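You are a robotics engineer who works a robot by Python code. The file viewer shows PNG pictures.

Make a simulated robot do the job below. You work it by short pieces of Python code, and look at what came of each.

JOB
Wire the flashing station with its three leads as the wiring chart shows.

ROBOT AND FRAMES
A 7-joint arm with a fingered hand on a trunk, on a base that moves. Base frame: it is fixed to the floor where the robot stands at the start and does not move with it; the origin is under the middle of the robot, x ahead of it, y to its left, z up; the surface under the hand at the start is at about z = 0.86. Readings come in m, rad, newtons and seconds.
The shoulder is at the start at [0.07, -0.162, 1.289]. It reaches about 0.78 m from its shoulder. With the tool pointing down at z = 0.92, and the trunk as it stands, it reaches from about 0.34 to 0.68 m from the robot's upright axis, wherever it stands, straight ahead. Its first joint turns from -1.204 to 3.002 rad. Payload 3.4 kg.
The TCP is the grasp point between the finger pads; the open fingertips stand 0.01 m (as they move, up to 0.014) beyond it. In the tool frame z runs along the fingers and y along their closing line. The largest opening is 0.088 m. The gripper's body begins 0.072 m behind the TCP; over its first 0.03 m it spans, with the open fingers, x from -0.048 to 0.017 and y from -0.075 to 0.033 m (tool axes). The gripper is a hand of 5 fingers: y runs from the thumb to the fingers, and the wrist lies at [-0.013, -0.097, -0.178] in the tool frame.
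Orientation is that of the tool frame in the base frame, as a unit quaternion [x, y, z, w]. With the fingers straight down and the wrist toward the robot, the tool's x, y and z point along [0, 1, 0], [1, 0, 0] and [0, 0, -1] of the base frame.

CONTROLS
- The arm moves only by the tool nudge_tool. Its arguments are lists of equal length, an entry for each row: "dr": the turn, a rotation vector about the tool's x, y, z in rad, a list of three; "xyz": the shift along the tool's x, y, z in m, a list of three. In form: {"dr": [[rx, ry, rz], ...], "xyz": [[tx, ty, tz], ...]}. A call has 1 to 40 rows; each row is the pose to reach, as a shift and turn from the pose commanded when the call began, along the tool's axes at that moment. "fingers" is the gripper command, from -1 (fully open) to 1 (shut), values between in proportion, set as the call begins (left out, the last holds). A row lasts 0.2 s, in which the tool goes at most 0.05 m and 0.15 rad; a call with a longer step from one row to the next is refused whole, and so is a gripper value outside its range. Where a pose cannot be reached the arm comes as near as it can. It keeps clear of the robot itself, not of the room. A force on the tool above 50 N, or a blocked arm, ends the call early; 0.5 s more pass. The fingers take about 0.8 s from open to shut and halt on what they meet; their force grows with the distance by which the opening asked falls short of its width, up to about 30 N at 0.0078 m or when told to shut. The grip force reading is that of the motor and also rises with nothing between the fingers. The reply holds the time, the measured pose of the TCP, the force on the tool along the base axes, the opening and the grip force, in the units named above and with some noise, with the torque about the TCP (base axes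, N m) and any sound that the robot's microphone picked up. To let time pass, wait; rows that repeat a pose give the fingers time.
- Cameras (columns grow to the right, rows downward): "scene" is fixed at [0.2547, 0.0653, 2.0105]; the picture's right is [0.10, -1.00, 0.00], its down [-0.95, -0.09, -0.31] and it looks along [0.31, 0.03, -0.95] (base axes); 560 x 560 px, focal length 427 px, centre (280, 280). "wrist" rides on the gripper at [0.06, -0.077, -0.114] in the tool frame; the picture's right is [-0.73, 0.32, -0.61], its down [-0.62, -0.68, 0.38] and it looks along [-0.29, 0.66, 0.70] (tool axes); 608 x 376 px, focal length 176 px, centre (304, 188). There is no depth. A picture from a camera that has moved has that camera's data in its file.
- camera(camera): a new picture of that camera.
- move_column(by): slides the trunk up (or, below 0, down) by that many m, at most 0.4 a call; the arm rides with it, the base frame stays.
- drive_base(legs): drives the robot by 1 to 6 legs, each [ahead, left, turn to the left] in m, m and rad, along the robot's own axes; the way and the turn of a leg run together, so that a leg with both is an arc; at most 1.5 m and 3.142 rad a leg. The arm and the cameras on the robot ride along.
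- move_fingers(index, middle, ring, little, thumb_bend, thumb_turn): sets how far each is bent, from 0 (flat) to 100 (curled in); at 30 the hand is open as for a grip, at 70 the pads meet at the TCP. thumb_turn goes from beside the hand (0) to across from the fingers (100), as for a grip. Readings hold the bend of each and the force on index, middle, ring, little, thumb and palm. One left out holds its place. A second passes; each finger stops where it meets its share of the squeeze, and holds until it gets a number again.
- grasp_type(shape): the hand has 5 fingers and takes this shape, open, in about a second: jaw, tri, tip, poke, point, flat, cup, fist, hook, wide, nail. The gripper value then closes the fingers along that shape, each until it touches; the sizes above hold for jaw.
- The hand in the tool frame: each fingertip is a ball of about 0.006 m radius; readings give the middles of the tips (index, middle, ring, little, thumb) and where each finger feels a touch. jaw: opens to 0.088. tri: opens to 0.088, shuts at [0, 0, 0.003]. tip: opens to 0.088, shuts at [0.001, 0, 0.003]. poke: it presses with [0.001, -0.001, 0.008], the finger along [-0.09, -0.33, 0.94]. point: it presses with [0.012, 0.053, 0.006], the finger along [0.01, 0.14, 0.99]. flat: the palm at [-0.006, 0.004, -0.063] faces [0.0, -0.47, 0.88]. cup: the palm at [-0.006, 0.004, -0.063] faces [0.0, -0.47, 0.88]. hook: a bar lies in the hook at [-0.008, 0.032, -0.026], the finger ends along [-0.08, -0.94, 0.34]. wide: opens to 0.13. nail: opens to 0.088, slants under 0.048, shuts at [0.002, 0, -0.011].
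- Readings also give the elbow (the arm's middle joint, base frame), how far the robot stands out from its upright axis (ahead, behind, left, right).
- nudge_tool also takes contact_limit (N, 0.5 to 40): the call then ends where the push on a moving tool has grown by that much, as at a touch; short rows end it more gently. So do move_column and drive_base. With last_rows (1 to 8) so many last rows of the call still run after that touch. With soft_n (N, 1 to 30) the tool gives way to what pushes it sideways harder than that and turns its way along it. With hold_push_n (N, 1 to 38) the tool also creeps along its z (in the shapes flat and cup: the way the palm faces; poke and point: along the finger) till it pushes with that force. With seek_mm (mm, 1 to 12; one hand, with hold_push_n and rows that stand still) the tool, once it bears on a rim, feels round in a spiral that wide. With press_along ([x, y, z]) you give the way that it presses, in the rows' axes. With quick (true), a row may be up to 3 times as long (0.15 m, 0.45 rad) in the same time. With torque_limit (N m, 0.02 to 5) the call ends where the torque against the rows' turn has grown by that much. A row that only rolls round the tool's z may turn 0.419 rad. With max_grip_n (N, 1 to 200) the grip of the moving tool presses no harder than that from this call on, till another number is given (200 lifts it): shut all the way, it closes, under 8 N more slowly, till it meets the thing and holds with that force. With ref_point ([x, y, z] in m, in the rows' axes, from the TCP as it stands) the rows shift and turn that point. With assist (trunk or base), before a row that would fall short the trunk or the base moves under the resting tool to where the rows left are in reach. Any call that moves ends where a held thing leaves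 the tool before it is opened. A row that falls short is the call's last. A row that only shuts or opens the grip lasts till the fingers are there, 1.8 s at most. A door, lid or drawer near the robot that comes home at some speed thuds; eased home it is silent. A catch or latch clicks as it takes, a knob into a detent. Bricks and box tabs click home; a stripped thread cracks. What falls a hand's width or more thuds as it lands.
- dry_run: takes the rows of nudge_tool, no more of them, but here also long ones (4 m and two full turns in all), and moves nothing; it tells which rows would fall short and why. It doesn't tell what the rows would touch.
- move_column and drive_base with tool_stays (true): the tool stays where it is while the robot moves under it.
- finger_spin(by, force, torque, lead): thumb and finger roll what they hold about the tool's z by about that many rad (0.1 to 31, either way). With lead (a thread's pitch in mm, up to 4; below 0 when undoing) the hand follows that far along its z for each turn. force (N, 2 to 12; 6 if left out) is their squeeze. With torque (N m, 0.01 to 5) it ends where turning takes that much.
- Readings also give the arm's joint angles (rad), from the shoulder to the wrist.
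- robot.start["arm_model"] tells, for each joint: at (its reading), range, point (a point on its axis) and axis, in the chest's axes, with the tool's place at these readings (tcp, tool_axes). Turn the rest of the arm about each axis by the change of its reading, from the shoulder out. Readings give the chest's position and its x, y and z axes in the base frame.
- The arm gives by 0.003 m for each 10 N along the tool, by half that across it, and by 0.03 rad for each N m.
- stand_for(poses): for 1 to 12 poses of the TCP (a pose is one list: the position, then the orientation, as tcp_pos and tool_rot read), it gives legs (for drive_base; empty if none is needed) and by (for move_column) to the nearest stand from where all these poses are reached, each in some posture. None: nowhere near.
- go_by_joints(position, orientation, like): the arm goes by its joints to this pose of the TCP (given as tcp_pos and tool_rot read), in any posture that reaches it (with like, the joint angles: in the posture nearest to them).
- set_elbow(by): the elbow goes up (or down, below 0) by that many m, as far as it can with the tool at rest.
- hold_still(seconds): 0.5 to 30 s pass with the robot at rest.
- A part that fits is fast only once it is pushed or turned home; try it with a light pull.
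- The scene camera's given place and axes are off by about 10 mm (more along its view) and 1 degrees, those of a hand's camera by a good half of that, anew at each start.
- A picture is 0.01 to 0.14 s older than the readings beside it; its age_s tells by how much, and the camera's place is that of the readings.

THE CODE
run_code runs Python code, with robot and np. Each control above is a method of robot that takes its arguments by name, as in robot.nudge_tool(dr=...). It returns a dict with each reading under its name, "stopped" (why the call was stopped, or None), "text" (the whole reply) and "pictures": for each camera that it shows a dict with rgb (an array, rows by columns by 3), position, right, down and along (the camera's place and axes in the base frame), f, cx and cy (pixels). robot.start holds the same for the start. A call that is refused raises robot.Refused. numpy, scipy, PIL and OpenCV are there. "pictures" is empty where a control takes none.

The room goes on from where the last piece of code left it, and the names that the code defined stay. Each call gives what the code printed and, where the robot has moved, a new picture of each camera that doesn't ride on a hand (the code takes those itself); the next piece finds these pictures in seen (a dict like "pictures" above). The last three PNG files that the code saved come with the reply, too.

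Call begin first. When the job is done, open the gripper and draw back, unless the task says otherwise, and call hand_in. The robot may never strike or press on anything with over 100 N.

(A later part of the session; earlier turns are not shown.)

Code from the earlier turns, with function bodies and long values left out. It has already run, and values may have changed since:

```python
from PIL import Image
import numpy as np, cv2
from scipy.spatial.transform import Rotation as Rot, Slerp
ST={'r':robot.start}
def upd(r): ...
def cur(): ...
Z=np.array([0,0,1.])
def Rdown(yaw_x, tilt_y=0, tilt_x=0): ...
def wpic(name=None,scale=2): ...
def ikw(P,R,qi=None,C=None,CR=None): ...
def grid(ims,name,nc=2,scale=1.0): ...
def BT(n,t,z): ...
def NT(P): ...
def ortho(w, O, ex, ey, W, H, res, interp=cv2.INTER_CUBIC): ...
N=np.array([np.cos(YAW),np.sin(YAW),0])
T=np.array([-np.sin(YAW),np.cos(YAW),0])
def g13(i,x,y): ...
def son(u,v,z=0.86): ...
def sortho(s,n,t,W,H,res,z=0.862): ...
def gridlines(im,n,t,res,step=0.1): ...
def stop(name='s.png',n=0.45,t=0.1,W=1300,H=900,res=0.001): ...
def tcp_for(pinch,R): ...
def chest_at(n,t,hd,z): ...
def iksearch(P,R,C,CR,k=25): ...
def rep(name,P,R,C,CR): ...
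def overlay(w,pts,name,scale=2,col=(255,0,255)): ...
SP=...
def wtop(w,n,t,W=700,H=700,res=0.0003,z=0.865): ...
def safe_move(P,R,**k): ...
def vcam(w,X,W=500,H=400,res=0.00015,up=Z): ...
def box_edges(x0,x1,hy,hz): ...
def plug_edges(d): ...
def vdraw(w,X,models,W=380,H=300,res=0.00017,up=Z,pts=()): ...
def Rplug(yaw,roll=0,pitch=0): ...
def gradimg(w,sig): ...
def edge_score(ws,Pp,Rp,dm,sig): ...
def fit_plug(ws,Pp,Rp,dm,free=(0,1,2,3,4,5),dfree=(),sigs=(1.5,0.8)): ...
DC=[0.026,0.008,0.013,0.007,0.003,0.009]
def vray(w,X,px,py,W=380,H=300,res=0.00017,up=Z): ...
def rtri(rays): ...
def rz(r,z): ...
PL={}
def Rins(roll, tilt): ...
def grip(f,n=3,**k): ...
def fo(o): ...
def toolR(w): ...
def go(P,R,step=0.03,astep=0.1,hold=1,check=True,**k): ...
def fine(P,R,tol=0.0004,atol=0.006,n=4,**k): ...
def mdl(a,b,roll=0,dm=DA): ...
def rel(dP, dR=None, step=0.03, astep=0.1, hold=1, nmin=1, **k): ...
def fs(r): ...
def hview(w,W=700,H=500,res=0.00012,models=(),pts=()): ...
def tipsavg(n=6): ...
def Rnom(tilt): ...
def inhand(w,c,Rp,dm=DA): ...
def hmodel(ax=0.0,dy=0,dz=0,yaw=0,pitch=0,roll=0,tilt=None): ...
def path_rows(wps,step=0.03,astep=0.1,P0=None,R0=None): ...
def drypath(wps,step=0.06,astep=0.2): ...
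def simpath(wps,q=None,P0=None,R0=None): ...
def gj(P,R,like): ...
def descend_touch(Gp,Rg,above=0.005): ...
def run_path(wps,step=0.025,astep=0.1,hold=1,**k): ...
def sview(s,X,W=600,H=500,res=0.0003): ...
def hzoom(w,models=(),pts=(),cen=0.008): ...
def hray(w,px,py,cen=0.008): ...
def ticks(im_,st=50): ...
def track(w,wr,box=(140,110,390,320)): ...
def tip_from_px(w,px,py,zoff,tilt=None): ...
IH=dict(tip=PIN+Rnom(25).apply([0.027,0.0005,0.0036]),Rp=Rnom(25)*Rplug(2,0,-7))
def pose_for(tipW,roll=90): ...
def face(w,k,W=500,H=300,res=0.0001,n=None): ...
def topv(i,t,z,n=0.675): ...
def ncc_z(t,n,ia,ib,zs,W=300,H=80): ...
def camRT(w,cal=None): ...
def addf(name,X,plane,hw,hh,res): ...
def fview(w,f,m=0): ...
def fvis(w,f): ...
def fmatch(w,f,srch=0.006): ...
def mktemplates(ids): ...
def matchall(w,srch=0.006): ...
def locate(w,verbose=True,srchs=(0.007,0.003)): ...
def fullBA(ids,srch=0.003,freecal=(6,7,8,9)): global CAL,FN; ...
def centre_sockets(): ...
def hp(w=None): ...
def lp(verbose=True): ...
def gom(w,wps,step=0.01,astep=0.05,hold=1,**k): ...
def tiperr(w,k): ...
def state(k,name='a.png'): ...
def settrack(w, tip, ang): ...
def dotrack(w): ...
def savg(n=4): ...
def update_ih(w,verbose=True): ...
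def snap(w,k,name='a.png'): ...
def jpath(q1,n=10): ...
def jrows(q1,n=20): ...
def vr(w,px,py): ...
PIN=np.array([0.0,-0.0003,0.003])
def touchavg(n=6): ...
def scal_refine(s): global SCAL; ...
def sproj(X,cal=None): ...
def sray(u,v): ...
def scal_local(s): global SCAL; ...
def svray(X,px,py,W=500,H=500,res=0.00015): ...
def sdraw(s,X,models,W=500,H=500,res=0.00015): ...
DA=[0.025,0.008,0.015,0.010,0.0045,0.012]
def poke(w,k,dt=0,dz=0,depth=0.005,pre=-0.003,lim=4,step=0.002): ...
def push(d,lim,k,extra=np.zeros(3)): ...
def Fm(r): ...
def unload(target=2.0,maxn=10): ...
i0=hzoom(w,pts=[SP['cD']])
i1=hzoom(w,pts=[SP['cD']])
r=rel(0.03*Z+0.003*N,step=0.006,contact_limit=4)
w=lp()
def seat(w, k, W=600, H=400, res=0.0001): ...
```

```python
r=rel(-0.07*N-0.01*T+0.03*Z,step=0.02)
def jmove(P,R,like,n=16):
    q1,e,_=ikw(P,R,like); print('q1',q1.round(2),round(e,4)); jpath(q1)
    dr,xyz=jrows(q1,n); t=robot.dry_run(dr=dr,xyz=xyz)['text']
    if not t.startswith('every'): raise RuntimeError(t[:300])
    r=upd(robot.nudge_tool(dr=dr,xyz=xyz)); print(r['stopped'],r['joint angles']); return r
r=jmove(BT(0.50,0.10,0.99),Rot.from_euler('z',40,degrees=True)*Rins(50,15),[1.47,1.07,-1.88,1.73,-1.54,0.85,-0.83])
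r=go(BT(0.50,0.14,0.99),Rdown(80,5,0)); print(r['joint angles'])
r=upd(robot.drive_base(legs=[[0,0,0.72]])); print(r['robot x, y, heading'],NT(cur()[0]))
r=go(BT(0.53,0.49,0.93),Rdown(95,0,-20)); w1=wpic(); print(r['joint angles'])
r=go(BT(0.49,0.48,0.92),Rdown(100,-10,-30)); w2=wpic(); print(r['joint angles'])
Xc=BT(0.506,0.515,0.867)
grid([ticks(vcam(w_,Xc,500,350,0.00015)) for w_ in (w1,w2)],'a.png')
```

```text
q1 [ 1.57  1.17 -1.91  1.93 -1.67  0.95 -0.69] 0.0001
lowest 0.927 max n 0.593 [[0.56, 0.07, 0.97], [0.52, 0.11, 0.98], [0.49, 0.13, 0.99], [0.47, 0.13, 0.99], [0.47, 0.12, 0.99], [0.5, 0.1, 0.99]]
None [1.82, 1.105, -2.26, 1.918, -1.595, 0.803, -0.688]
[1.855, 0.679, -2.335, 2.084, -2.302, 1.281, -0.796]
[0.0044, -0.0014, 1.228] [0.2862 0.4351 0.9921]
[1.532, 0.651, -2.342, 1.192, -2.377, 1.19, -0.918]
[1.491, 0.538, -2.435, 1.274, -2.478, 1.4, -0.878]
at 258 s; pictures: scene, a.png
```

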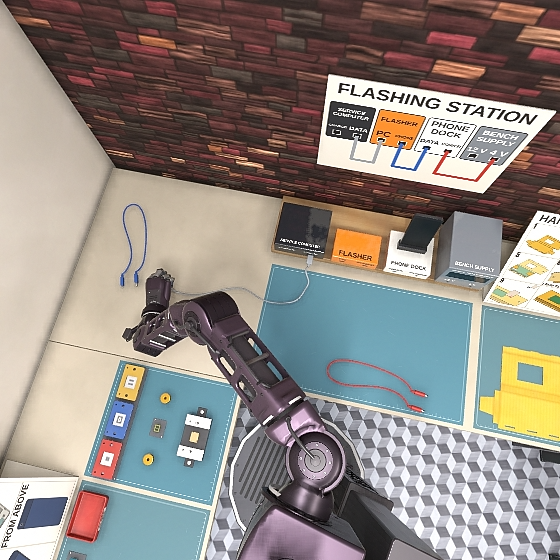

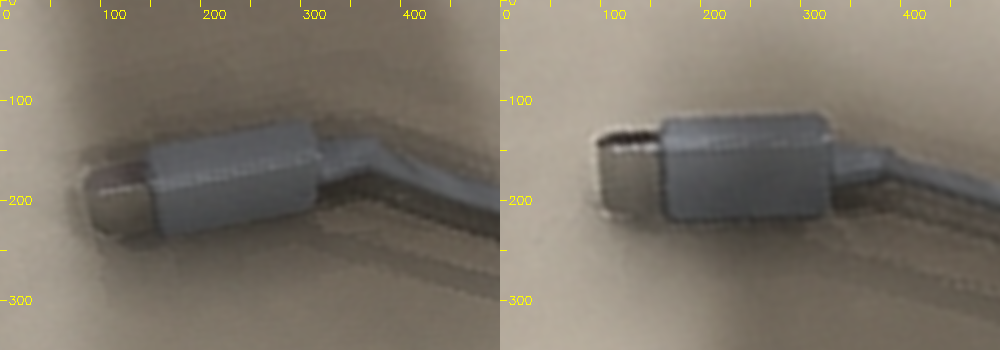

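```python
def meas(wa_,wb_,tips_,boots,z=None):
    a,e=rtri([vr(wa_,*tips_[0]),vr(wb_,*tips_[1])]); b,e2=rtri([vr(wa_,*boots[0]),vr(wb_,*boots[1])]); print('tri',NT(a),NT(b),e,e2,np.linalg.norm(a-b))
    if z is not None:
        a=(rz(vr(wa_,*tips_[0]),z)+rz(vr(wb_,*tips_[1]),z))/2; b=(rz(vr(wa_,*boots[0]),z)+rz(vr(wb_,*boots[1]),z))/2
    d=a-b; yaw=np.degrees(np.arctan2(d[1],d[0])); print(NT(a),NT(b),np.linalg.norm(d),'yaw',yaw); return a,b,yaw
a,b,yawp=meas(w1,w2,[(86,203),(98,173)],[(372,155),(388,163)],0.867)
dirp=np.array([np.cos(np.radians(yawp)),np.sin(np.radians(yawp)),0])
Gp=a-dirp*0.025; Gp[2]=0.8685; TILT=20; Rg=Rdown(yawp,TILT)
r=grip(fo(0.022))
r=go(tcp_for(Gp+0.03*Z,Rg),Rg); print(r['joint angles'])
r=go(tcp_for(Gp+0.015*Z,Rg),Rg); w=wpic(); i0=hzoom(w,[mdl(a,b,0,DA)])
w=descend_touch(Gp,Rg); fs(ST['r'])
grid([ticks(i0),ticks(hzoom(w))],'a.png',2,0.7)
```

```text
tri [0.5038 0.5385 0.868 ] [0.5058 0.4955 0.8694] [0.0011 0.0011] [0.0011 0.0011] 0.04303028282206367
[0.5049 0.5387 0.867 ] [0.5085 0.4951 0.867 ] 0.043748903931709444 yaw 87.76324479376355
[1.428, 0.771, -2.119, 1.166, -2.325, 0.88, -0.798]
STOPPED stopped in row 9: the force on the tool changed by as much as was asked; the commanded pos [-0.4, -0.3, 0.4]
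pinch cam [0.5079 0.5149 0.8681] tcp [0.5109 0.5151 0.8702] want [0.5069 0.5138 0.8685]
{'opening': 0.0229, 'grip_force': 0.1, 'finger forces': [0.1, 0.1, 0.1, 0.0, 0.0, 0.1], 'contact_force': [-0.4, -0.3, 0.4], 'mean force': None} [0.0075, 0.0168, 0.0025] [0.0008, -0.0182, 0.002] []
at 265 s; pictures: scene, a.png
```

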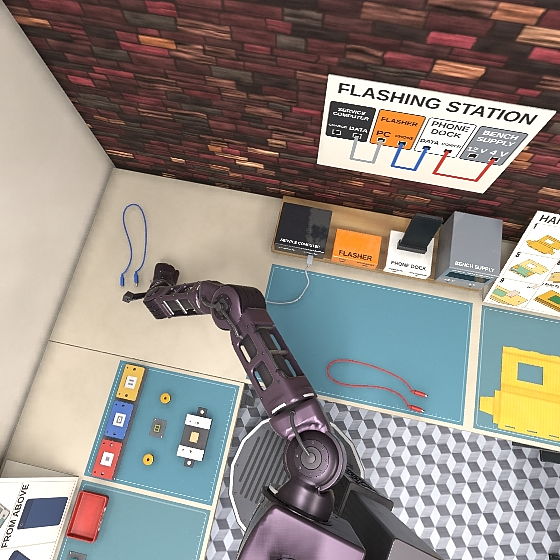

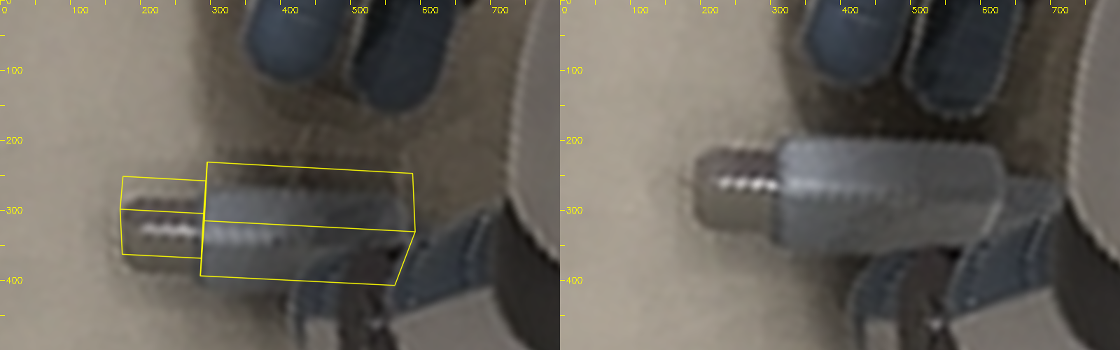

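```python
def close_freeze(f=20):
    r=grip(1,n=4,max_grip_n=6); fs(r)
    r=grip(1,n=4,max_grip_n=f); fs(r)
    r=upd(robot.move_fingers(little=100)); fs(r); return r
left=np.cross(Z,dirp)
r=rel(0.0006*Z-0.0012*dirp+0.0015*left)
close_freeze(22)
tv=touchavg(6); print(tv*1000)
w=wpic(); Image.fromarray(ticks(hzoom(w))).save('a.png'); wtab=w
```

```text
{'opening': 0.004, 'grip_force': 4.1, 'finger forces': [1.5, 4.8, 0.0, 0.0, 4.3, 0.0], 'contact_force': [0.6, -1.1, 1.4], 'mean force': [0.17, -0.06, 0.74]} [0.0068, 0.0068, 0.0029] [-0.0002, -0.0113, 0.0014] [('touch', [[0.0077, 0.0025, 0.0027], [-0.0079, 0.0022, 0.0064], None, None, [0.0006, -0.0051, 0.003]])]
{'opening': 0.0012, 'grip_force': 15.4, 'finger forces': [6.0, 9.5, 0.1, 0.1, 15.5, 0.1], 'contact_force': [-0.3, 0.1, -0.3], 'mean force': [0.2, 0.23, 0.95]} [0.0078, 0.0059, 0.003] [0.0012, -0.0104, 0.0019] [('touch', [[0.0073, 0.0019, 0.0029], [-0.0048, 0.0018, 0.0031], None, None, [0.0006, -0.006, 0.0015]])]
{'opening': 0.0022, 'grip_force': 15.3, 'finger forces': [5.9, 9.2, 0.1, 0.0, 15.4, 0.0], 'contact_force': [0.4, 0.0, 0.5], 'mean force': [-0.06, 0.0, -0.3]} [0.0078, 0.0059, 0.003] [0.0012, -0.0104, 0.0019] [('touch', [[0.0079, 0.0011, 0.0026], [-0.0044, 0.0018, 0.0029], None, None, [0.0008, -0.0051, 0.0012]])]
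[[ 7.9167  2.1167  2.9   ]
 [-4.7833  1.9333  2.9333]
 [ 1.2333 -5.9     1.85  ]]
at 273 s; pictures: scene, a.png
```

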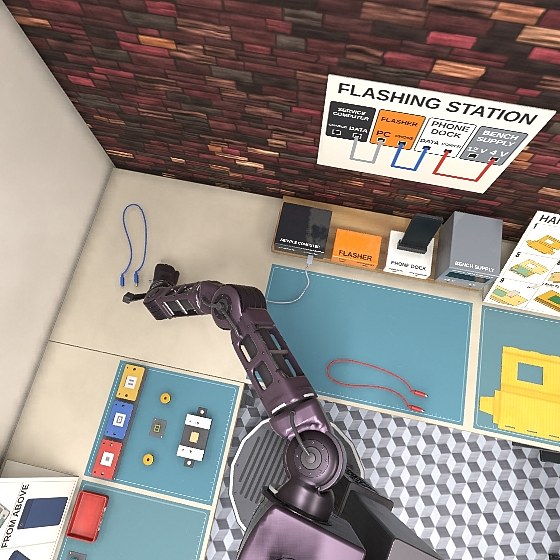

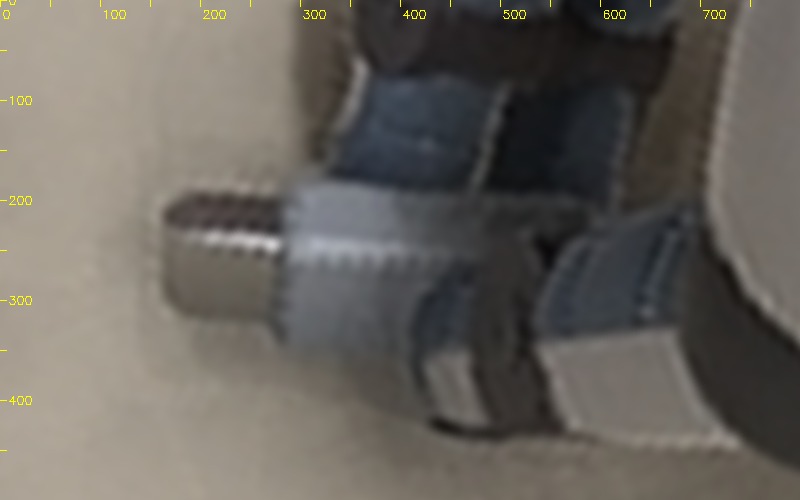

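```python
r=grip(1,n=5,max_grip_n=26); fs(r)
r=upd(robot.move_fingers(little=100)); fs(r)
tv=touchavg(6); print(tv*1000)
w=wpic(); Image.fromarray(ticks(hzoom(w))).save('a.png'); wtab=w
```

```text
{'opening': 0.0001, 'grip_force': 17.9, 'finger forces': [7.7, 10.2, 0.0, 0.1, 18.0, 0.0], 'contact_force': [0.3, 0.4, 1.7], 'mean force': [0.24, -0.07, 0.86]} [0.0067, 0.0059, 0.0036] [0.0012, -0.0104, 0.0019] [('touch', [[0.0068, 0.0019, 0.0026], [-0.0059, 0.0016, 0.0042], None, None, [0.0011, -0.0055, 0.0031]])]
{'opening': 0.0011, 'grip_force': 19.0, 'finger forces': [8.7, 10.8, 0.0, 0.0, 18.8, 0.0], 'contact_force': [0.0, 0.0, 1.1], 'mean force': [0.12, 0.45, 0.98]} [0.0049, 0.0061, 0.0027] [0.0012, -0.0104, 0.0019] [('touch', [[0.006, 0.0026, 0.0032], [-0.0064, 0.0008, 0.0048], None, None, [0.0011, -0.0057, 0.0031]])]
[[ 6.1167  2.95    3.    ]
 [-5.6     0.9167  4.1667]
 [ 0.9333 -6.2167  3.1167]]
at 278 s; pictures: scene, a.png
```

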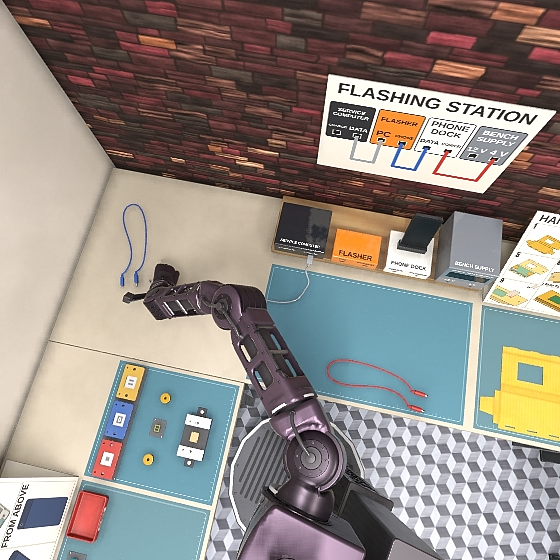

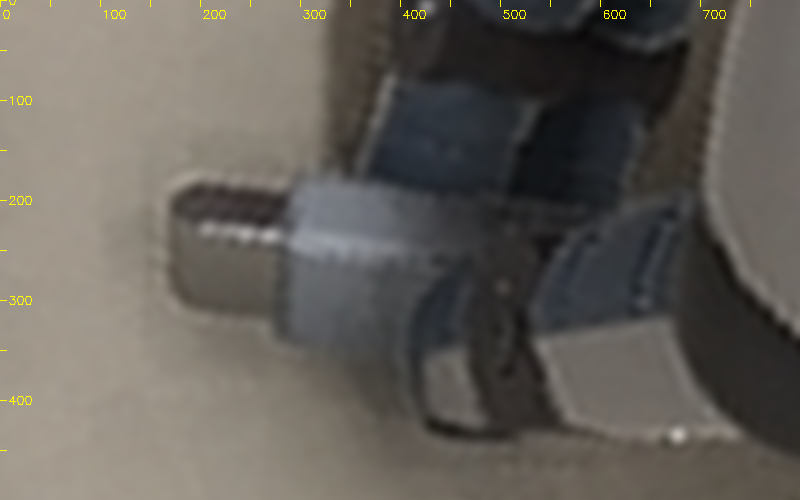

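```python
r=rel(0.06*Z,step=0.008); fs(r)
r=go(BT(0.44,0.34,0.94),Rdown(85,15,0),step=0.02)
r=upd(robot.drive_base(legs=[[0,0,-0.80]],tool_stays=True)); print(r['stopped'],r['robot x, y, heading'],r['joint angles'],r['grip_force'])
R9=Rins(90,20)
wps=[(BT(0.43,0.19,0.95),Rot.from_euler('z',65,degrees=True)*Rins(45,15)),(BT(0.44,0.07,0.95),Rot.from_euler('z',35,degrees=True)*Rins(70,15)),(BT(0.50,0.03,0.945),Rot.from_euler('z',10,degrees=True)*Rins(85,18)),(BT(0.56,0.022,0.93),R9)]
print(drypath(wps+[(BT(0.645,0.022,0.905),R9)])); r=run_path(wps); fs(r)
s=savg(); w=lp(); P,R=hp(w); Xp=P+R.apply(PIN); Xs=Xp+0.01*N
m=hmodel(0.003,dy=0.0008,dz=-0.001,yaw=-7,roll=0)
grid([ticks(sview(s,Xs,500,500,0.00015)),sdraw(s,Xs,[inhand(w,*m)]),ticks(hzoom(w))[:,:600],hzoom(w,[inhand(w,*m)])[:,:600]][:2],'a.png',2)
grid([ticks(hzoom(w))[:,:650],hzoom(w,[inhand(w,*m)])[:,:650]],'b.png',2)
```

```text
{'opening': 0.0011, 'grip_force': 18.5, 'finger forces': [8.7, 10.2, 0.1, 0.0, 18.5, 0.1], 'contact_force': [0.4, 0.2, -0.5], 'mean force': None} [0.0049, 0.0061, 0.0027] [0.0012, -0.0104, 0.0019] [('touch', [[0.0062, 0.0031, 0.0026], [-0.007, 0.0013, 0.004], None, None, [0.0016, -0.0063, 0.0029]])]
None [-0.0001, -0.001, 0.441] [1.489, 0.112, -2.004, 1.506, -2.363, 1.258, -0.834] 19.0
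(16, 'every row is in reach')
[0.4311 0.1896 0.9507] [1.454, 0.745, -1.854, 1.833, -1.772, 1.005, -0.833] 18.3 [0.6, -0.2, 0.2]
[0.4415 0.0679 0.9519] [1.234, 1.278, -1.782, 1.988, -1.475, 0.632, -0.894] 18.1 [-0.5, 0.4, -1.4]
[0.503  0.0292 0.9449] [0.984, 1.386, -1.691, 1.894, -1.04, 0.201, -1.079] 18.4 [0.1, 0.7, -0.1]
[0.5621 0.0204 0.9302] [0.705, 1.307, -1.391, 1.712, -0.693, 0.14, -1.328] 18.5 [0.0, 1.0, -0.2]
{'opening': 0.0009, 'grip_force': 18.5, 'finger forces': [9.0, 9.8, 0.0, 0.0, 18.3, 0.0], 'contact_force': [0.0, 1.0, -0.2], 'mean force': None} [0.0049, 0.0061, 0.0027] [0.0009, -0.0099, 0.0022] [('touch', [[0.0063, 0.0032, 0.0031], [-0.0051, 0.0016, 0.0042], None, None, [0.0011, -0.0065, 0.0029]])]
loc 215 dx mm [ 0.1 -1.6 -2.4] rot deg [ 0.37 -0.14  0.41] n 32 med 0.1 {'l_cD': 0.0, 's_fPC': 0.1, 'l_fPC': 0.1, 's_fPh': 0.1, 'l_fPh': 0.3, 'tf0': 0.1, 'tf1': 0.0, 'tf2': 0.1, 'tf3': 0.1, 'tc1': 0.1, 'tc2': 0.2}
at 298 s; pictures: scene, a.png, b.png
```

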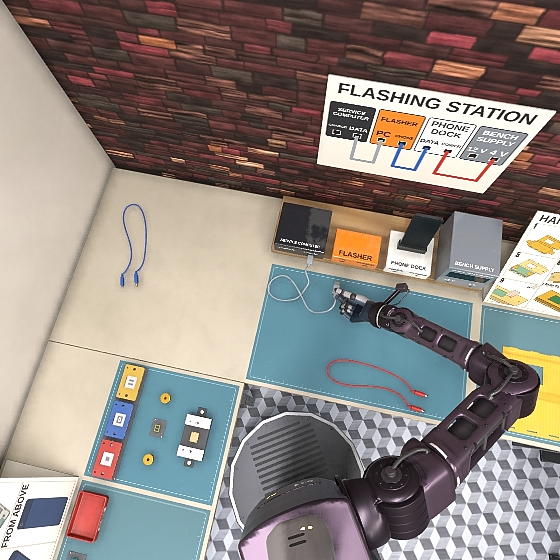

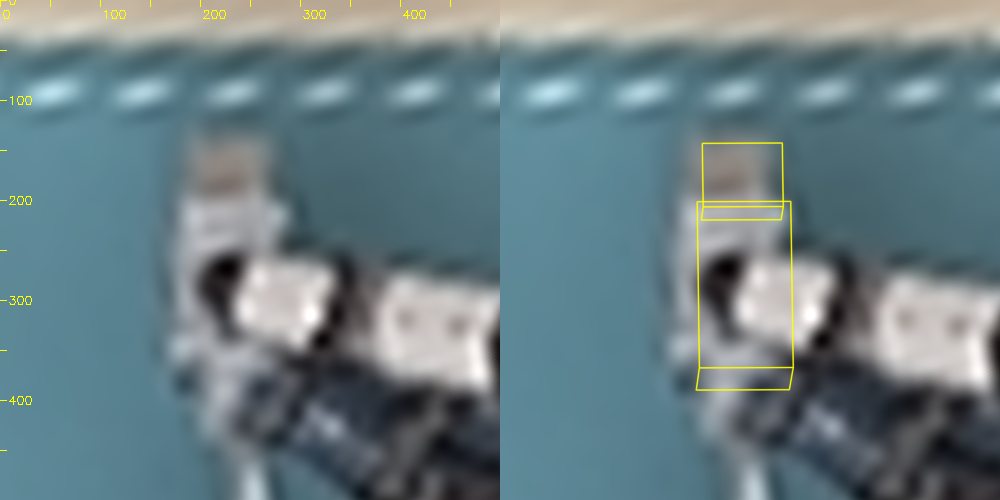

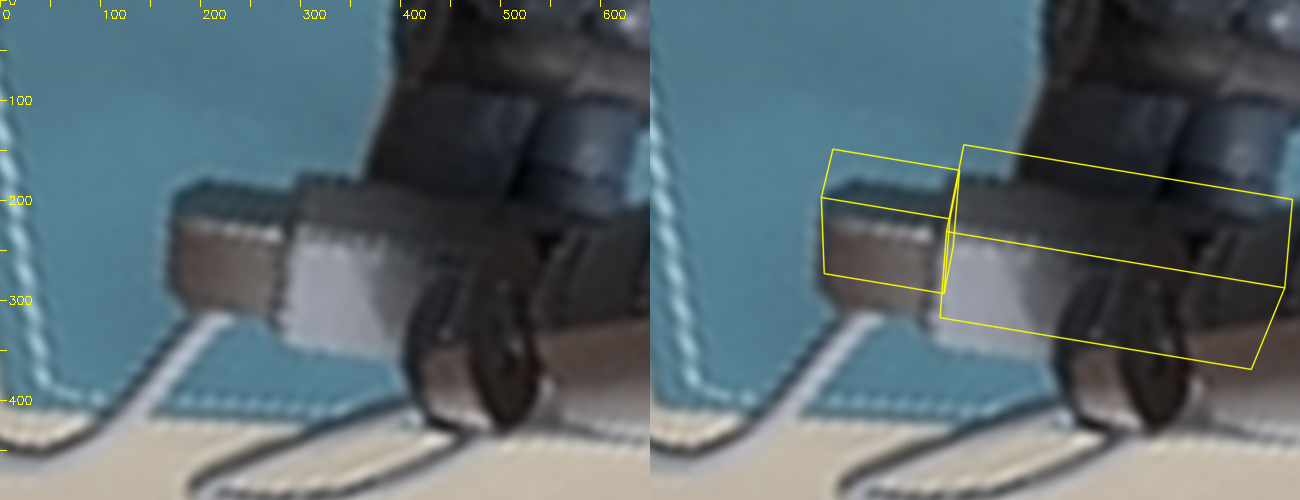

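```python
def tip2(w,s,Xs,pw,ps):
    # tip from the wrist ray, its depth along that ray from the scene picture's sideways place
    c,d=hray(w,*pw); P,R=hp(w); cw=P+R.apply(c); dw=R.apply(d)
    cs,ds=svray(Xs,*ps); nrm=np.cross(ds,N); X=cw+dw*((cs-cw)@nrm)/(dw@nrm)
    Xh=R.inv().apply(X-P); o=Rnom(TILT).inv().apply(Xh-PIN); print('tip in plug frame mm',(o*1000).round(1)); IH['tip']=Xh; IH['zoff']=o[2]
tip2(w,s,Xs,(168,245),(230,140)); IH['Rp']=Rnom(TILT)*Rplug(-3,0,-1.5)
def approach(w,k,roll=90):
    r=gom(w,[pose_for(SP[k]-0.03*N+0.004*Z,roll)],step=0.01,astep=0.04,hold=2,contact_limit=3); print(r['joint angles'])
    w=lp(False); tiperr(w,k)
    r=gom(w,[pose_for(SP[k]-0.007*N,roll)],step=0.005,astep=0.04,hold=2,contact_limit=3); print(r['joint angles'],r['finger forces'])
    w=lp(); tiperr(w,k); snap(w,k); return w
w=approach(w,'fPC')
```

```text
tip in plug frame mm [26.5 -0.3 -2.8]
[0.59, 1.19, -1.197, 1.471, -0.632, 0.284, -1.51]
tip-socket mm (n,t,z) [-29.97   1.8    5.  ] axis [1.    0.001 0.002]
[0.597, 1.127, -1.147, 1.325, -0.611, 0.391, -1.557] [9.1, 9.8, 0.0, 0.0, 18.3, 0.0]
loc 217 dx mm [-0.3 -1.4 -1.9] rot deg [ 0.34 -0.28  0.48] n 26 med 0.11 {'s_fPh': 0.2, 'tf0': 0.2, 'tf1': 0.0, 'tf2': 0.1, 'tf3': 0.1, 'tc2': 0.2}
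tip-socket mm (n,t,z) [-6.76 -1.21  0.05] axis [ 1.     0.003 -0.   ]
at 302 s; pictures: scene, a.png
```

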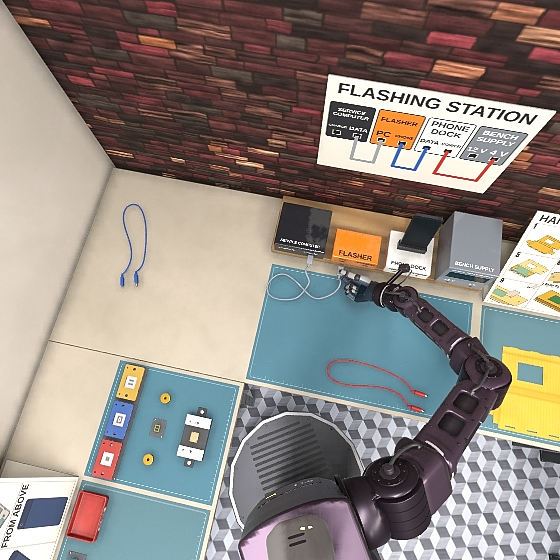

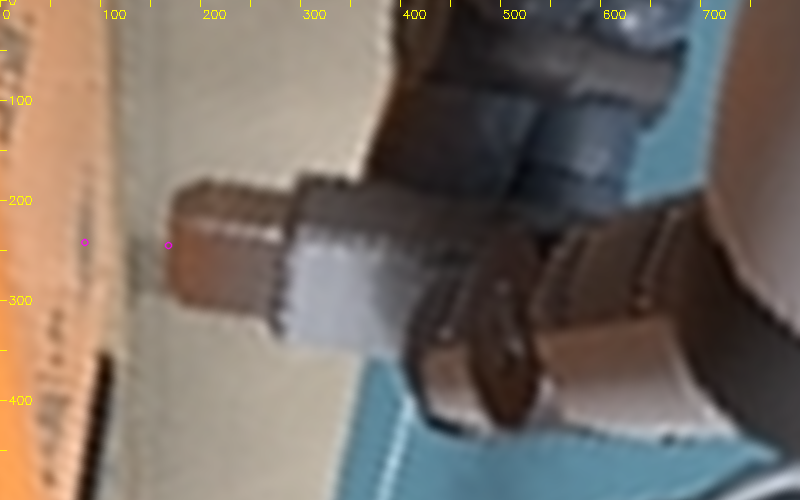

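```python
def settle(w,k,n0=-0.0025,tol=0.5,it=4,dt=0,dz=0):
    for i in range(it):
        P,R=hp(w); e=NT(P+R.apply(IH['tip'])-SP[k])-np.array([n0,dt,dz])
        if abs(e[0])<0.0012 and np.abs(e[1:]).max()*1000<tol: break
        g_=1.0 if i==0 else 0.7
        r=gom(w,[(P-g_*BT(*e),R)],step=0.002,hold=2,contact_limit=3); w=lp(False); tiperr(w,k)
    return w
w=settle(w,'fPC')
w,e,r=poke(w,'fPC',pre=None); snap(w,'fPC')
```

```text
tip-socket mm (n,t,z) [-2.21  0.89 -0.31] axis [1.    0.002 0.   ]
tip-socket mm (n,t,z) [-2.35 -0.09  0.22] axis [ 1.     0.002 -0.   ]
STOPPED stopped in row 6: the force on the tool changed by as much a [-2.0, 0.3, -0.1]
tip-socket mm (n,t,z) [ 2.42 -0.02 -0.03] axis [1.    0.003 0.   ]
force [-3.2864 -0.2293 -0.49  ] [8.9, 10.3, 0.1, 0.0, 19.0, 0.1] []
at 306 s; pictures: scene, a.png
```

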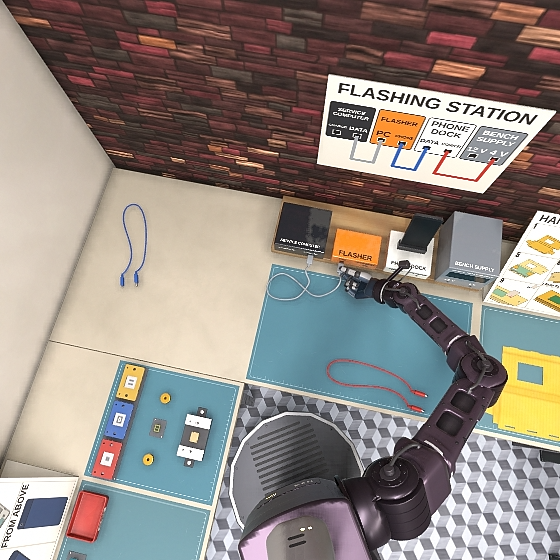

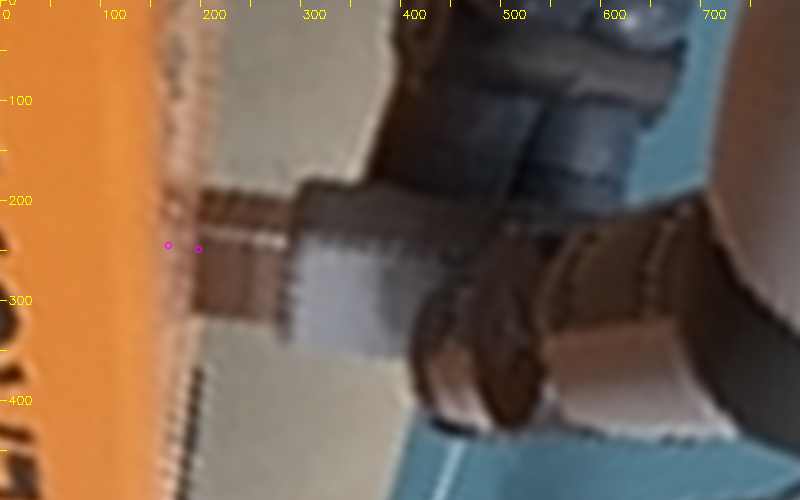

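```python
w,r=push(0.008,12,'fPC'); i0=ticks(hzoom(w,pts=[SP['fPC']]))
w,r=push(0.006,9,'fPC'); i1=ticks(hzoom(w,pts=[SP['fPC']]))
grid([i0[:,100:],i1[:,100:]],'a.png',2,0.9)
```

```text
F [-12.7  -1.   -1.6] [9.6, 12.7, 0.1, 0.0, 20.1, 0.0] [[0.0053, 0.0015, 0.0025], [-0.0066, 0.0015, 0.0044], None, None, [-0.0007, -0.0064, 0.0018]] []
tip-socket mm (n,t,z) [ 4.98 -0.1  -0.33] axis [ 1.     0.011 -0.003]
F [-11.   -1.4  -0.8] [8.6, 12.6, 0.1, 0.0, 20.1, 0.1] [[0.0059, 0.0025, 0.0031], [-0.0064, 0.0019, 0.0044], None, None, [-0.0026, -0.0061, 0.0023]] []
tip-socket mm (n,t,z) [11.94  0.06 -1.09] axis [ 1.     0.01  -0.001]
at 310 s; pictures: scene, a.png
```

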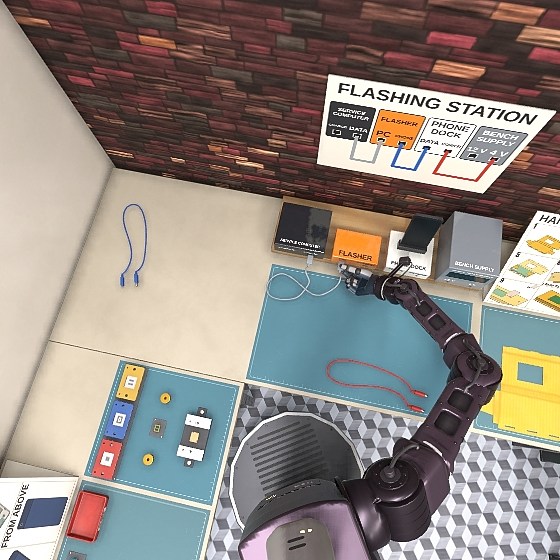

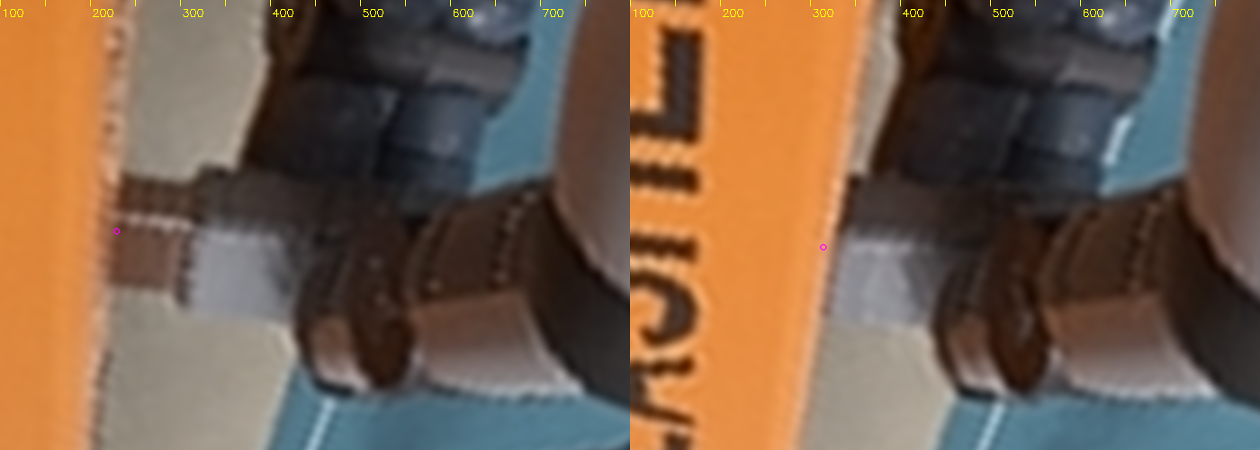

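```python
w,r=push(0.004,9,'fPC'); w,r=push(0.002,6,'fPC'); i0=ticks(hzoom(w,pts=[SP['fPC']]))
def unload(target=2.0,maxn=10):
    L=[]
    for i in range(maxn):
        f=Fm(upd(robot.hold_still(seconds=0.5))); L.append(f.round(1).tolist())
        if f[0]>target-0.7: break
        rel(-N*min(0.003,max(0.001,(target-f[0])*0.00035))+np.clip(f[1],-3,3)*0.0001*T+np.clip(f[2],-3,3)*0.0001*Z,step=0.001,hold=1)
    print(L)
unload(2.0)
r=grip(fo(0.016),n=3); print(r['finger forces'])
r=rel(-0.005*N-0.002*T,step=0.003,contact_limit=4)
r=rel(-0.025*T-0.006*N,step=0.005,contact_limit=4)
w=lp(); print(NT(camRT(w)[0]))
grid([i0[:450,100:],seat(w,'fPC',700,450,0.00006)],'a.png',2,0.9)
```

```text
F [-15.   -1.1  -1.6] [8.9, 12.8, 0.1, 0.0, 20.3, 0.0] [[0.0052, 0.0017, 0.0024], [-0.0071, 0.0021, 0.0045], None, None, [-0.0037, -0.0061, 0.001]] []
tip-socket mm (n,t,z) [13.57 -0.16 -1.08] axis [ 1.     0.012 -0.003]
F [-16.2  -1.9  -2. ] [8.8, 13.1, 0.0, 0.0, 20.7, 0.0] [[0.0052, 0.0023, 0.0031], [-0.0064, 0.0016, 0.0045], None, None, [-0.0046, -0.006, 0.0015]] []
tip-socket mm (n,t,z) [14.87  0.36 -0.92] axis [ 1.     0.013 -0.004]
[[-16.3, -2.4, -1.9], [-12.4, -0.3, -2.4], [-8.2, -1.4, -0.6], [-4.6, -0.7, -1.1], [2.5, 0.0, 0.0]]
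[0.0, 1.6, 0.0, 0.0, 0.1, 0.0]
loc 235 dx mm [ 0.8 -1.3 -1.5] rot deg [ 0.38 -0.3   0.41] n 25 med 0.11 {'s_dD': 0.0, 'tf0': 0.3, 'tf1': 0.0, 'tf2': 0.2, 'tf3': 0.0}
[ 0.6463 -0.1333  0.9781]
at 324 s; pictures: scene, a.png
```

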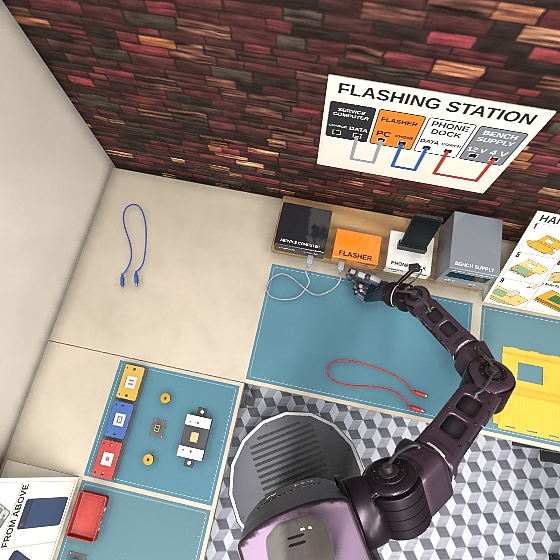

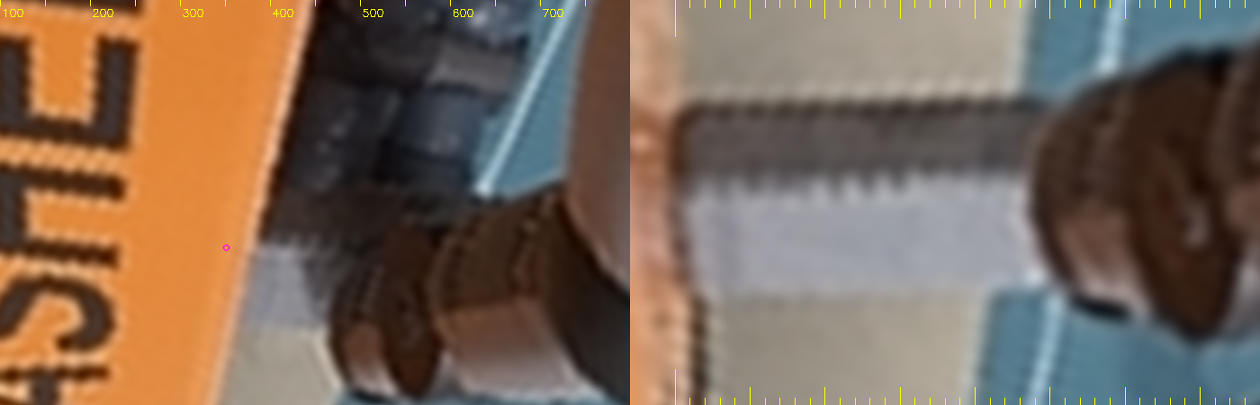

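```python
r=rel(-0.07*N+0.055*Z-0.005*T,step=0.02)
r=jmove(BT(0.48,0.02,1.0),Rot.from_euler('z',45,degrees=True)*Rins(50,15),[1.47,1.07,-1.88,1.73,-1.54,0.85,-0.83])
r=go(BT(0.48,0.10,1.0),Rdown(110,0,0)); print(r['joint angles'])
aB,bB=PL[2]; yB=191.8; dB=np.array([np.cos(np.radians(yB)),np.sin(np.radians(yB)),0]); GB=aB-dB*0.024; GB[2]=0.868
for tl in (15,0,-20):
    R=Rdown(yB,tl); P=tcp_for(GB,R)
    print(tl,robot.stand_for(poses=[list(map(float,P))+list(map(float,R.as_quat()))])['text'].replace('\n',' '))
    for hd,bn,bt,z in [(70,0,0,1.15),(85,0,0,1.15),(85,0.04,0.03,1.15)]:
        C,CR=chest_at(bn,bt,hd,z); q,e,pts=ikw(P,R,[1.4,0.7,-2.1,1.1,-2.3,0.5,-2.3],C,CR); print('  ',hd,bn,q.round(2),round(e,4),NT(pts[3]).round(2))
```

```text
q1 [ 1.6   1.34 -1.91  2.03 -1.6   1.01 -0.95] 0.0
lowest 0.921 max n 0.592 [[0.56, -0.01, 0.96], [0.52, 0.03, 0.98], [0.49, 0.05, 0.99], [0.47, 0.05, 0.99], [0.46, 0.04, 0.99], [0.48, 0.02, 1.0]]
None [0.979, 1.34, -1.19, 2.025, -1.674, 1.171, -0.974]
[1.382, 1.005, -1.7, 2.231, -2.482, 1.307, -1.656]
15 legs: [[0.075, 0.225, 0.0], [0.0, 0.0, 1.047]] by: -0.2
   70 0 [ 1.7   1.02 -2.12  1.23 -1.54  0.45 -2.95] 0.1854 [0.46 0.15 1.16]
   85 0 [ 2.03  1.3  -2.52  1.37 -1.54  0.39 -2.95] 0.1654 [0.45 0.18 1.17]
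   85 0.04 [ 1.69  1.38 -2.06  1.5  -1.63  0.51 -2.95] 0.1299 [0.49 0.2  1.15]
0 legs: [[0.075, 0.225, 0.0], [0.0, 0.0, 1.047]] by: -0.2
   70 0 [ 1.71  0.91 -2.12  1.22 -1.73  0.34 -2.95] 0.1308 [0.44 0.18 1.16]
   85 0 [ 1.89  1.18 -2.52  1.35 -1.66  0.25 -2.95] 0.1046 [0.43 0.22 1.17]
   85 0.04 [ 1.94  1.24 -2.52  1.47 -1.68  0.31 -2.95] 0.0776 [0.48 0.23 1.17]
-20 legs: [[0.075, 0.225, 0.0], [0.0, 0.0, 1.047]] by: -0.1
   70 0 [ 1.75  0.71 -2.52  1.13 -1.72  0.16 -2.95] 0.046 [0.41 0.23 1.17]
   85 0 [ 1.84  1.13 -2.52  1.25 -1.87  0.22 -2.95] 0.0399 [0.42 0.23 1.17]
   85 0.04 [ 1.92  1.2  -2.52  1.42 -1.91  0.31 -2.95] 0.0146 [0.47 0.24 1.17]
at 334 s; pictures: scene
```

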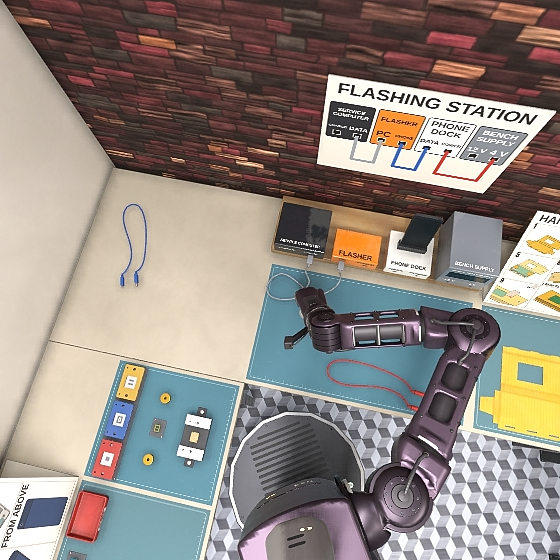

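```python
for tl in (0,-15,-25):
    R=Rdown(yB,tl); P=tcp_for(GB,R)
    for hd,bn,bt,z in [(85,0,0,1.2),(85,0.03,0.03,1.2),(85,0.04,0.05,1.2)]:
        C,CR=chest_at(bn,bt,hd,z); q,e,pts=ikw(P,R,[1.3,0.7,-1.8,1.1,1.2,-0.3,0.5],C,CR); print(tl,hd,bn,q.round(2),round(e,4),NT(pts[3]).round(2))
print(ST['r']['chest position'],ST['r']['robot x, y, heading'])
```

```text
0 85 0 [ 1.18  0.79 -1.25  0.08  2.17 -1.05 -1.29] 0.0291 [0.35 0.3  1.12]
0 85 0.03 [ 1.17  1.09 -1.54  0.75  2.25 -0.76 -0.98] 0.0 [0.44 0.27 1.14]
0 85 0.04 [ 1.21  1.2  -1.64  0.97  2.24 -0.66 -0.89] 0.0 [0.47 0.26 1.15]
-15 85 0 [ 1.23  1.04 -1.65  0.72  2.12 -0.56 -0.98] 0.0 [0.4  0.25 1.14]
-15 85 0.03 [ 1.39  1.2  -1.92  1.12  1.87 -0.39 -0.58] 0.0 [0.46 0.25 1.17]
-15 85 0.04 [ 1.47  1.26 -2.03  1.28  1.69 -0.34 -0.38] 0.0 [0.48 0.25 1.18]
-25 85 0 [ 1.38  1.1  -1.97  0.97  1.76 -0.3  -0.56] 0.0 [0.41 0.24 1.16]
-25 85 0.03 [ 1.46  1.22 -2.05  1.28  1.12 -0.31  0.1 ] 0.0001 [0.46 0.24 1.17]
-25 85 0.04 [ 1.45  1.29 -2.02  1.42  0.92 -0.36  0.27] 0.0 [0.48 0.24 1.18]
[0.002, -0.0029, 1.2689] [-0.0001, -0.001, 0.441]
at 334 s; pictures: none, as the robot has not moved
```

```python
r=go(BT(0.47,0.12,1.06),Rdown(130,-10,0)); q=np.array(r['joint angles']); print(q)
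Ph,Rh=hp(); q2=q.copy(); q2[4]+=np.pi; q2[5]*=-1; q2[6]+=np.pi
r=gj(Ph,Rh,q2)
hd=ST['r']['robot x, y, heading'][2]
r=upd(robot.drive_base(legs=[[0,0,np.radians(85)-hd]])); print(r['stopped'],r['robot x, y, heading'],NT(cur()[0]))
def drive_to(n,t,**k):
    x,y,hd=ST['r']['robot x, y, heading']; d=BT(n,t,0)[:2]-[x,y]
    r=upd(robot.drive_base(legs=[[float(d[0]*np.cos(hd)+d[1]*np.sin(hd)),float(-d[0]*np.sin(hd)+d[1]*np.cos(hd)),0.0]],**k)); print(r['stopped'],r['robot x, y, heading']); return r
r=drive_to(0.025,0.02)
r=upd(robot.move_column(by=-0.06)); print(r['stopped'],r['chest position'],NT(cur()[0]),r['joint angles'])
```

```text
[ 1.621  0.944 -1.794  2.251 -2.332  1.269 -1.99 ]
plan [ 1.62  0.96 -1.8   2.26  0.8  -1.26  1.15] 0.0001
{'stopped': None, 'tcp_pos': [0.4834, 0.0605, 1.0598], 'contact_force': [0.4, 0.5, -0.2], 'joint angles': [1.599, 0.955, -1.742, 2.265, 0.831, -1.297, 1.129]}
None [-0.0012, -0.0033, 1.488] [0.1332 0.4675 1.0587]
None [0.0256, 0.021, 1.485]
None [0.0297, 0.0196, 1.2125] [0.1592 0.4901 1.0008] [1.597, 0.956, -1.738, 2.265, 0.829, -1.297, 1.124]
at 345 s; pictures: scene
```

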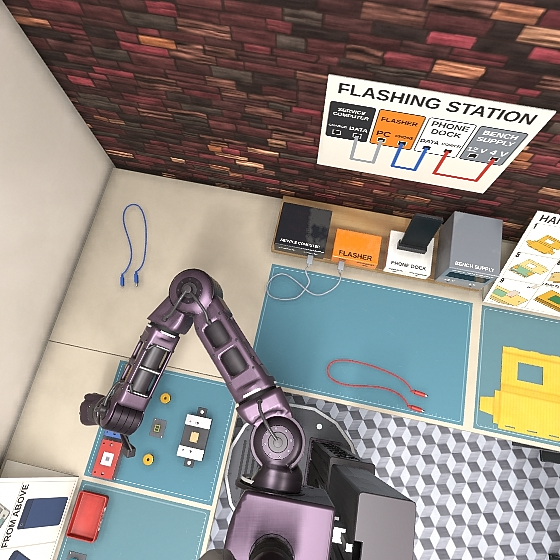

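```python
TILT=-14; Rg=Rdown(yB,TILT); GB[2]=0.868
r=go(tcp_for(GB+0.12*Z-0.03*T-0.04*N,Rg),Rg); print(r['joint angles'])
r=grip(fo(0.024))
r=go(tcp_for(GB+0.018*Z,Rg),Rg); print(r['joint angles'],r['contact_force'])
w=wpic(); P,R=hp(w)
Image.fromarray(ticks(vdraw(w,GB,[mdl(*PL[2],0,DA),mdl(*PL[3],0,DC)],700,500,0.00015))).save('a.png')
```

```text
[1.529, 1.403, -1.681, 1.534, 1.433, -0.747, -0.176]
[1.246, 1.199, -1.66, 1.086, 1.785, -0.492, -0.597] [0.1, -0.1, 0.9]
at 351 s; pictures: scene, a.png
```

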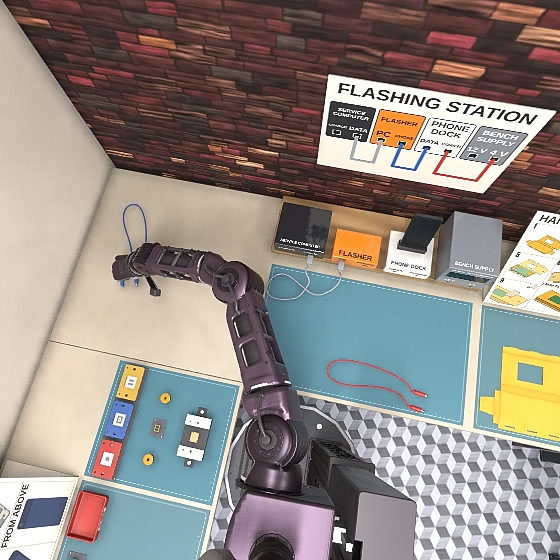

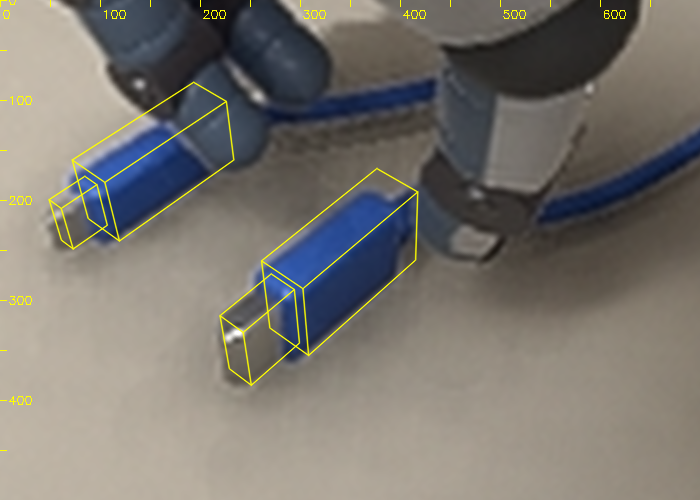

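```python
w=descend_touch(GB-0.001*N,Rg); i0=hzoom(w)
r=rel(0.0007*Z); r=close_freeze(14); i1=hzoom(wpic())
if r['grip_force']>6:
    r=rel(0.025*Z,step=0.008)
    Rs=Rdown(115,TILT); Ps=tcp_for(BT(0.44,0.42,0.868),Rs)
    r=go(Ps+0.025*Z,Rs,step=0.015,astep=0.08); fs(r); print(r['joint angles'])
    r=go(Ps+0.006*Z,Rs,step=0.005,contact_limit=3)
    r=rel(-0.01*Z,step=0.001,hold=0,contact_limit=2); w=wpic(); i2=hzoom(w); print(NT(hp(w)[0]))
    grid([i0,i1,i2],'a.png',3,0.55)
```

```text
STOPPED stopped in row 8: the force on the tool changed by as much as was asked; the commanded pos [0.3, 1.0, 2.9]
pinch cam [0.5064 0.5795 0.8675] tcp [0.5086 0.5804 0.869 ] want [0.5058 0.5789 0.868 ]
{'opening': 0.0022, 'grip_force': 5.9, 'finger forces': [3.1, 4.4, 0.0, 0.1, 6.8, 0.1], 'contact_force': [0.6, -0.3, 0.8], 'mean force': [-0.36, 0.52, 1.59]} [0.0065, 0.0075, 0.0029] [-0.0001, -0.0091, 0.0037] [('touch', [[0.0083, 0.0036, 0.0036], [-0.0069, 0.0017, 0.0039], None, None, [-0.0002, -0.0048, 0.0028]])]
{'opening': 0.0014, 'grip_force': 13.9, 'finger forces': [5.9, 8.0, 0.1, 0.0, 14.2, 0.0], 'contact_force': [-0.4, 0.7, 0.8], 'mean force': [-0.39, -0.32, 1.15]} [0.0065, 0.0075, 0.0029] [-0.0003, -0.0082, 0.0027] [('touch', [[0.0073, 0.0032, 0.0036], [-0.0066, 0.0033, 0.0029], None, None, [-0.0001, -0.0051, 0.0026]])]
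{'opening': 0.0024, 'grip_force': 14.3, 'finger forces': [6.1, 8.1, 0.1, 0.1, 14.4, 0.1], 'contact_force': [-0.7, 0.4, 0.9], 'mean force': [-0.27, 0.02, 1.33]} [0.0065, 0.0075, 0.0029] [-0.0003, -0.0082, 0.0027] [('touch', [[0.0063, 0.0032, 0.003], [-0.0073, 0.0028, 0.0049], None, None, [0.0, -0.0055, 0.0027]])]
{'opening': 0.002, 'grip_force': 13.5, 'finger forces': [6.0, 7.7, 0.0, 0.1, 13.7, 0.1], 'contact_force': [-0.9, -0.3, -0.1], 'mean force': None} [0.0065, 0.0075, 0.0026] [-0.0003, -0.0082, 0.0027] [('touch', [[0.0071, 0.005, 0.003], [-0.0075, 0.003, 0.0034], None, None, [0.0006, -0.0046, 0.003]])]
[1.625, 1.279, -2.224, 1.943, 0.756, -1.422, 1.904]
STOPPED stopped in row 9: the force on the tool changed by as much as was asked; the commanded pos [-0.5, 0.1, 0.2]
[0.4399 0.4217 0.8705]
at 368 s; pictures: scene, a.png
```

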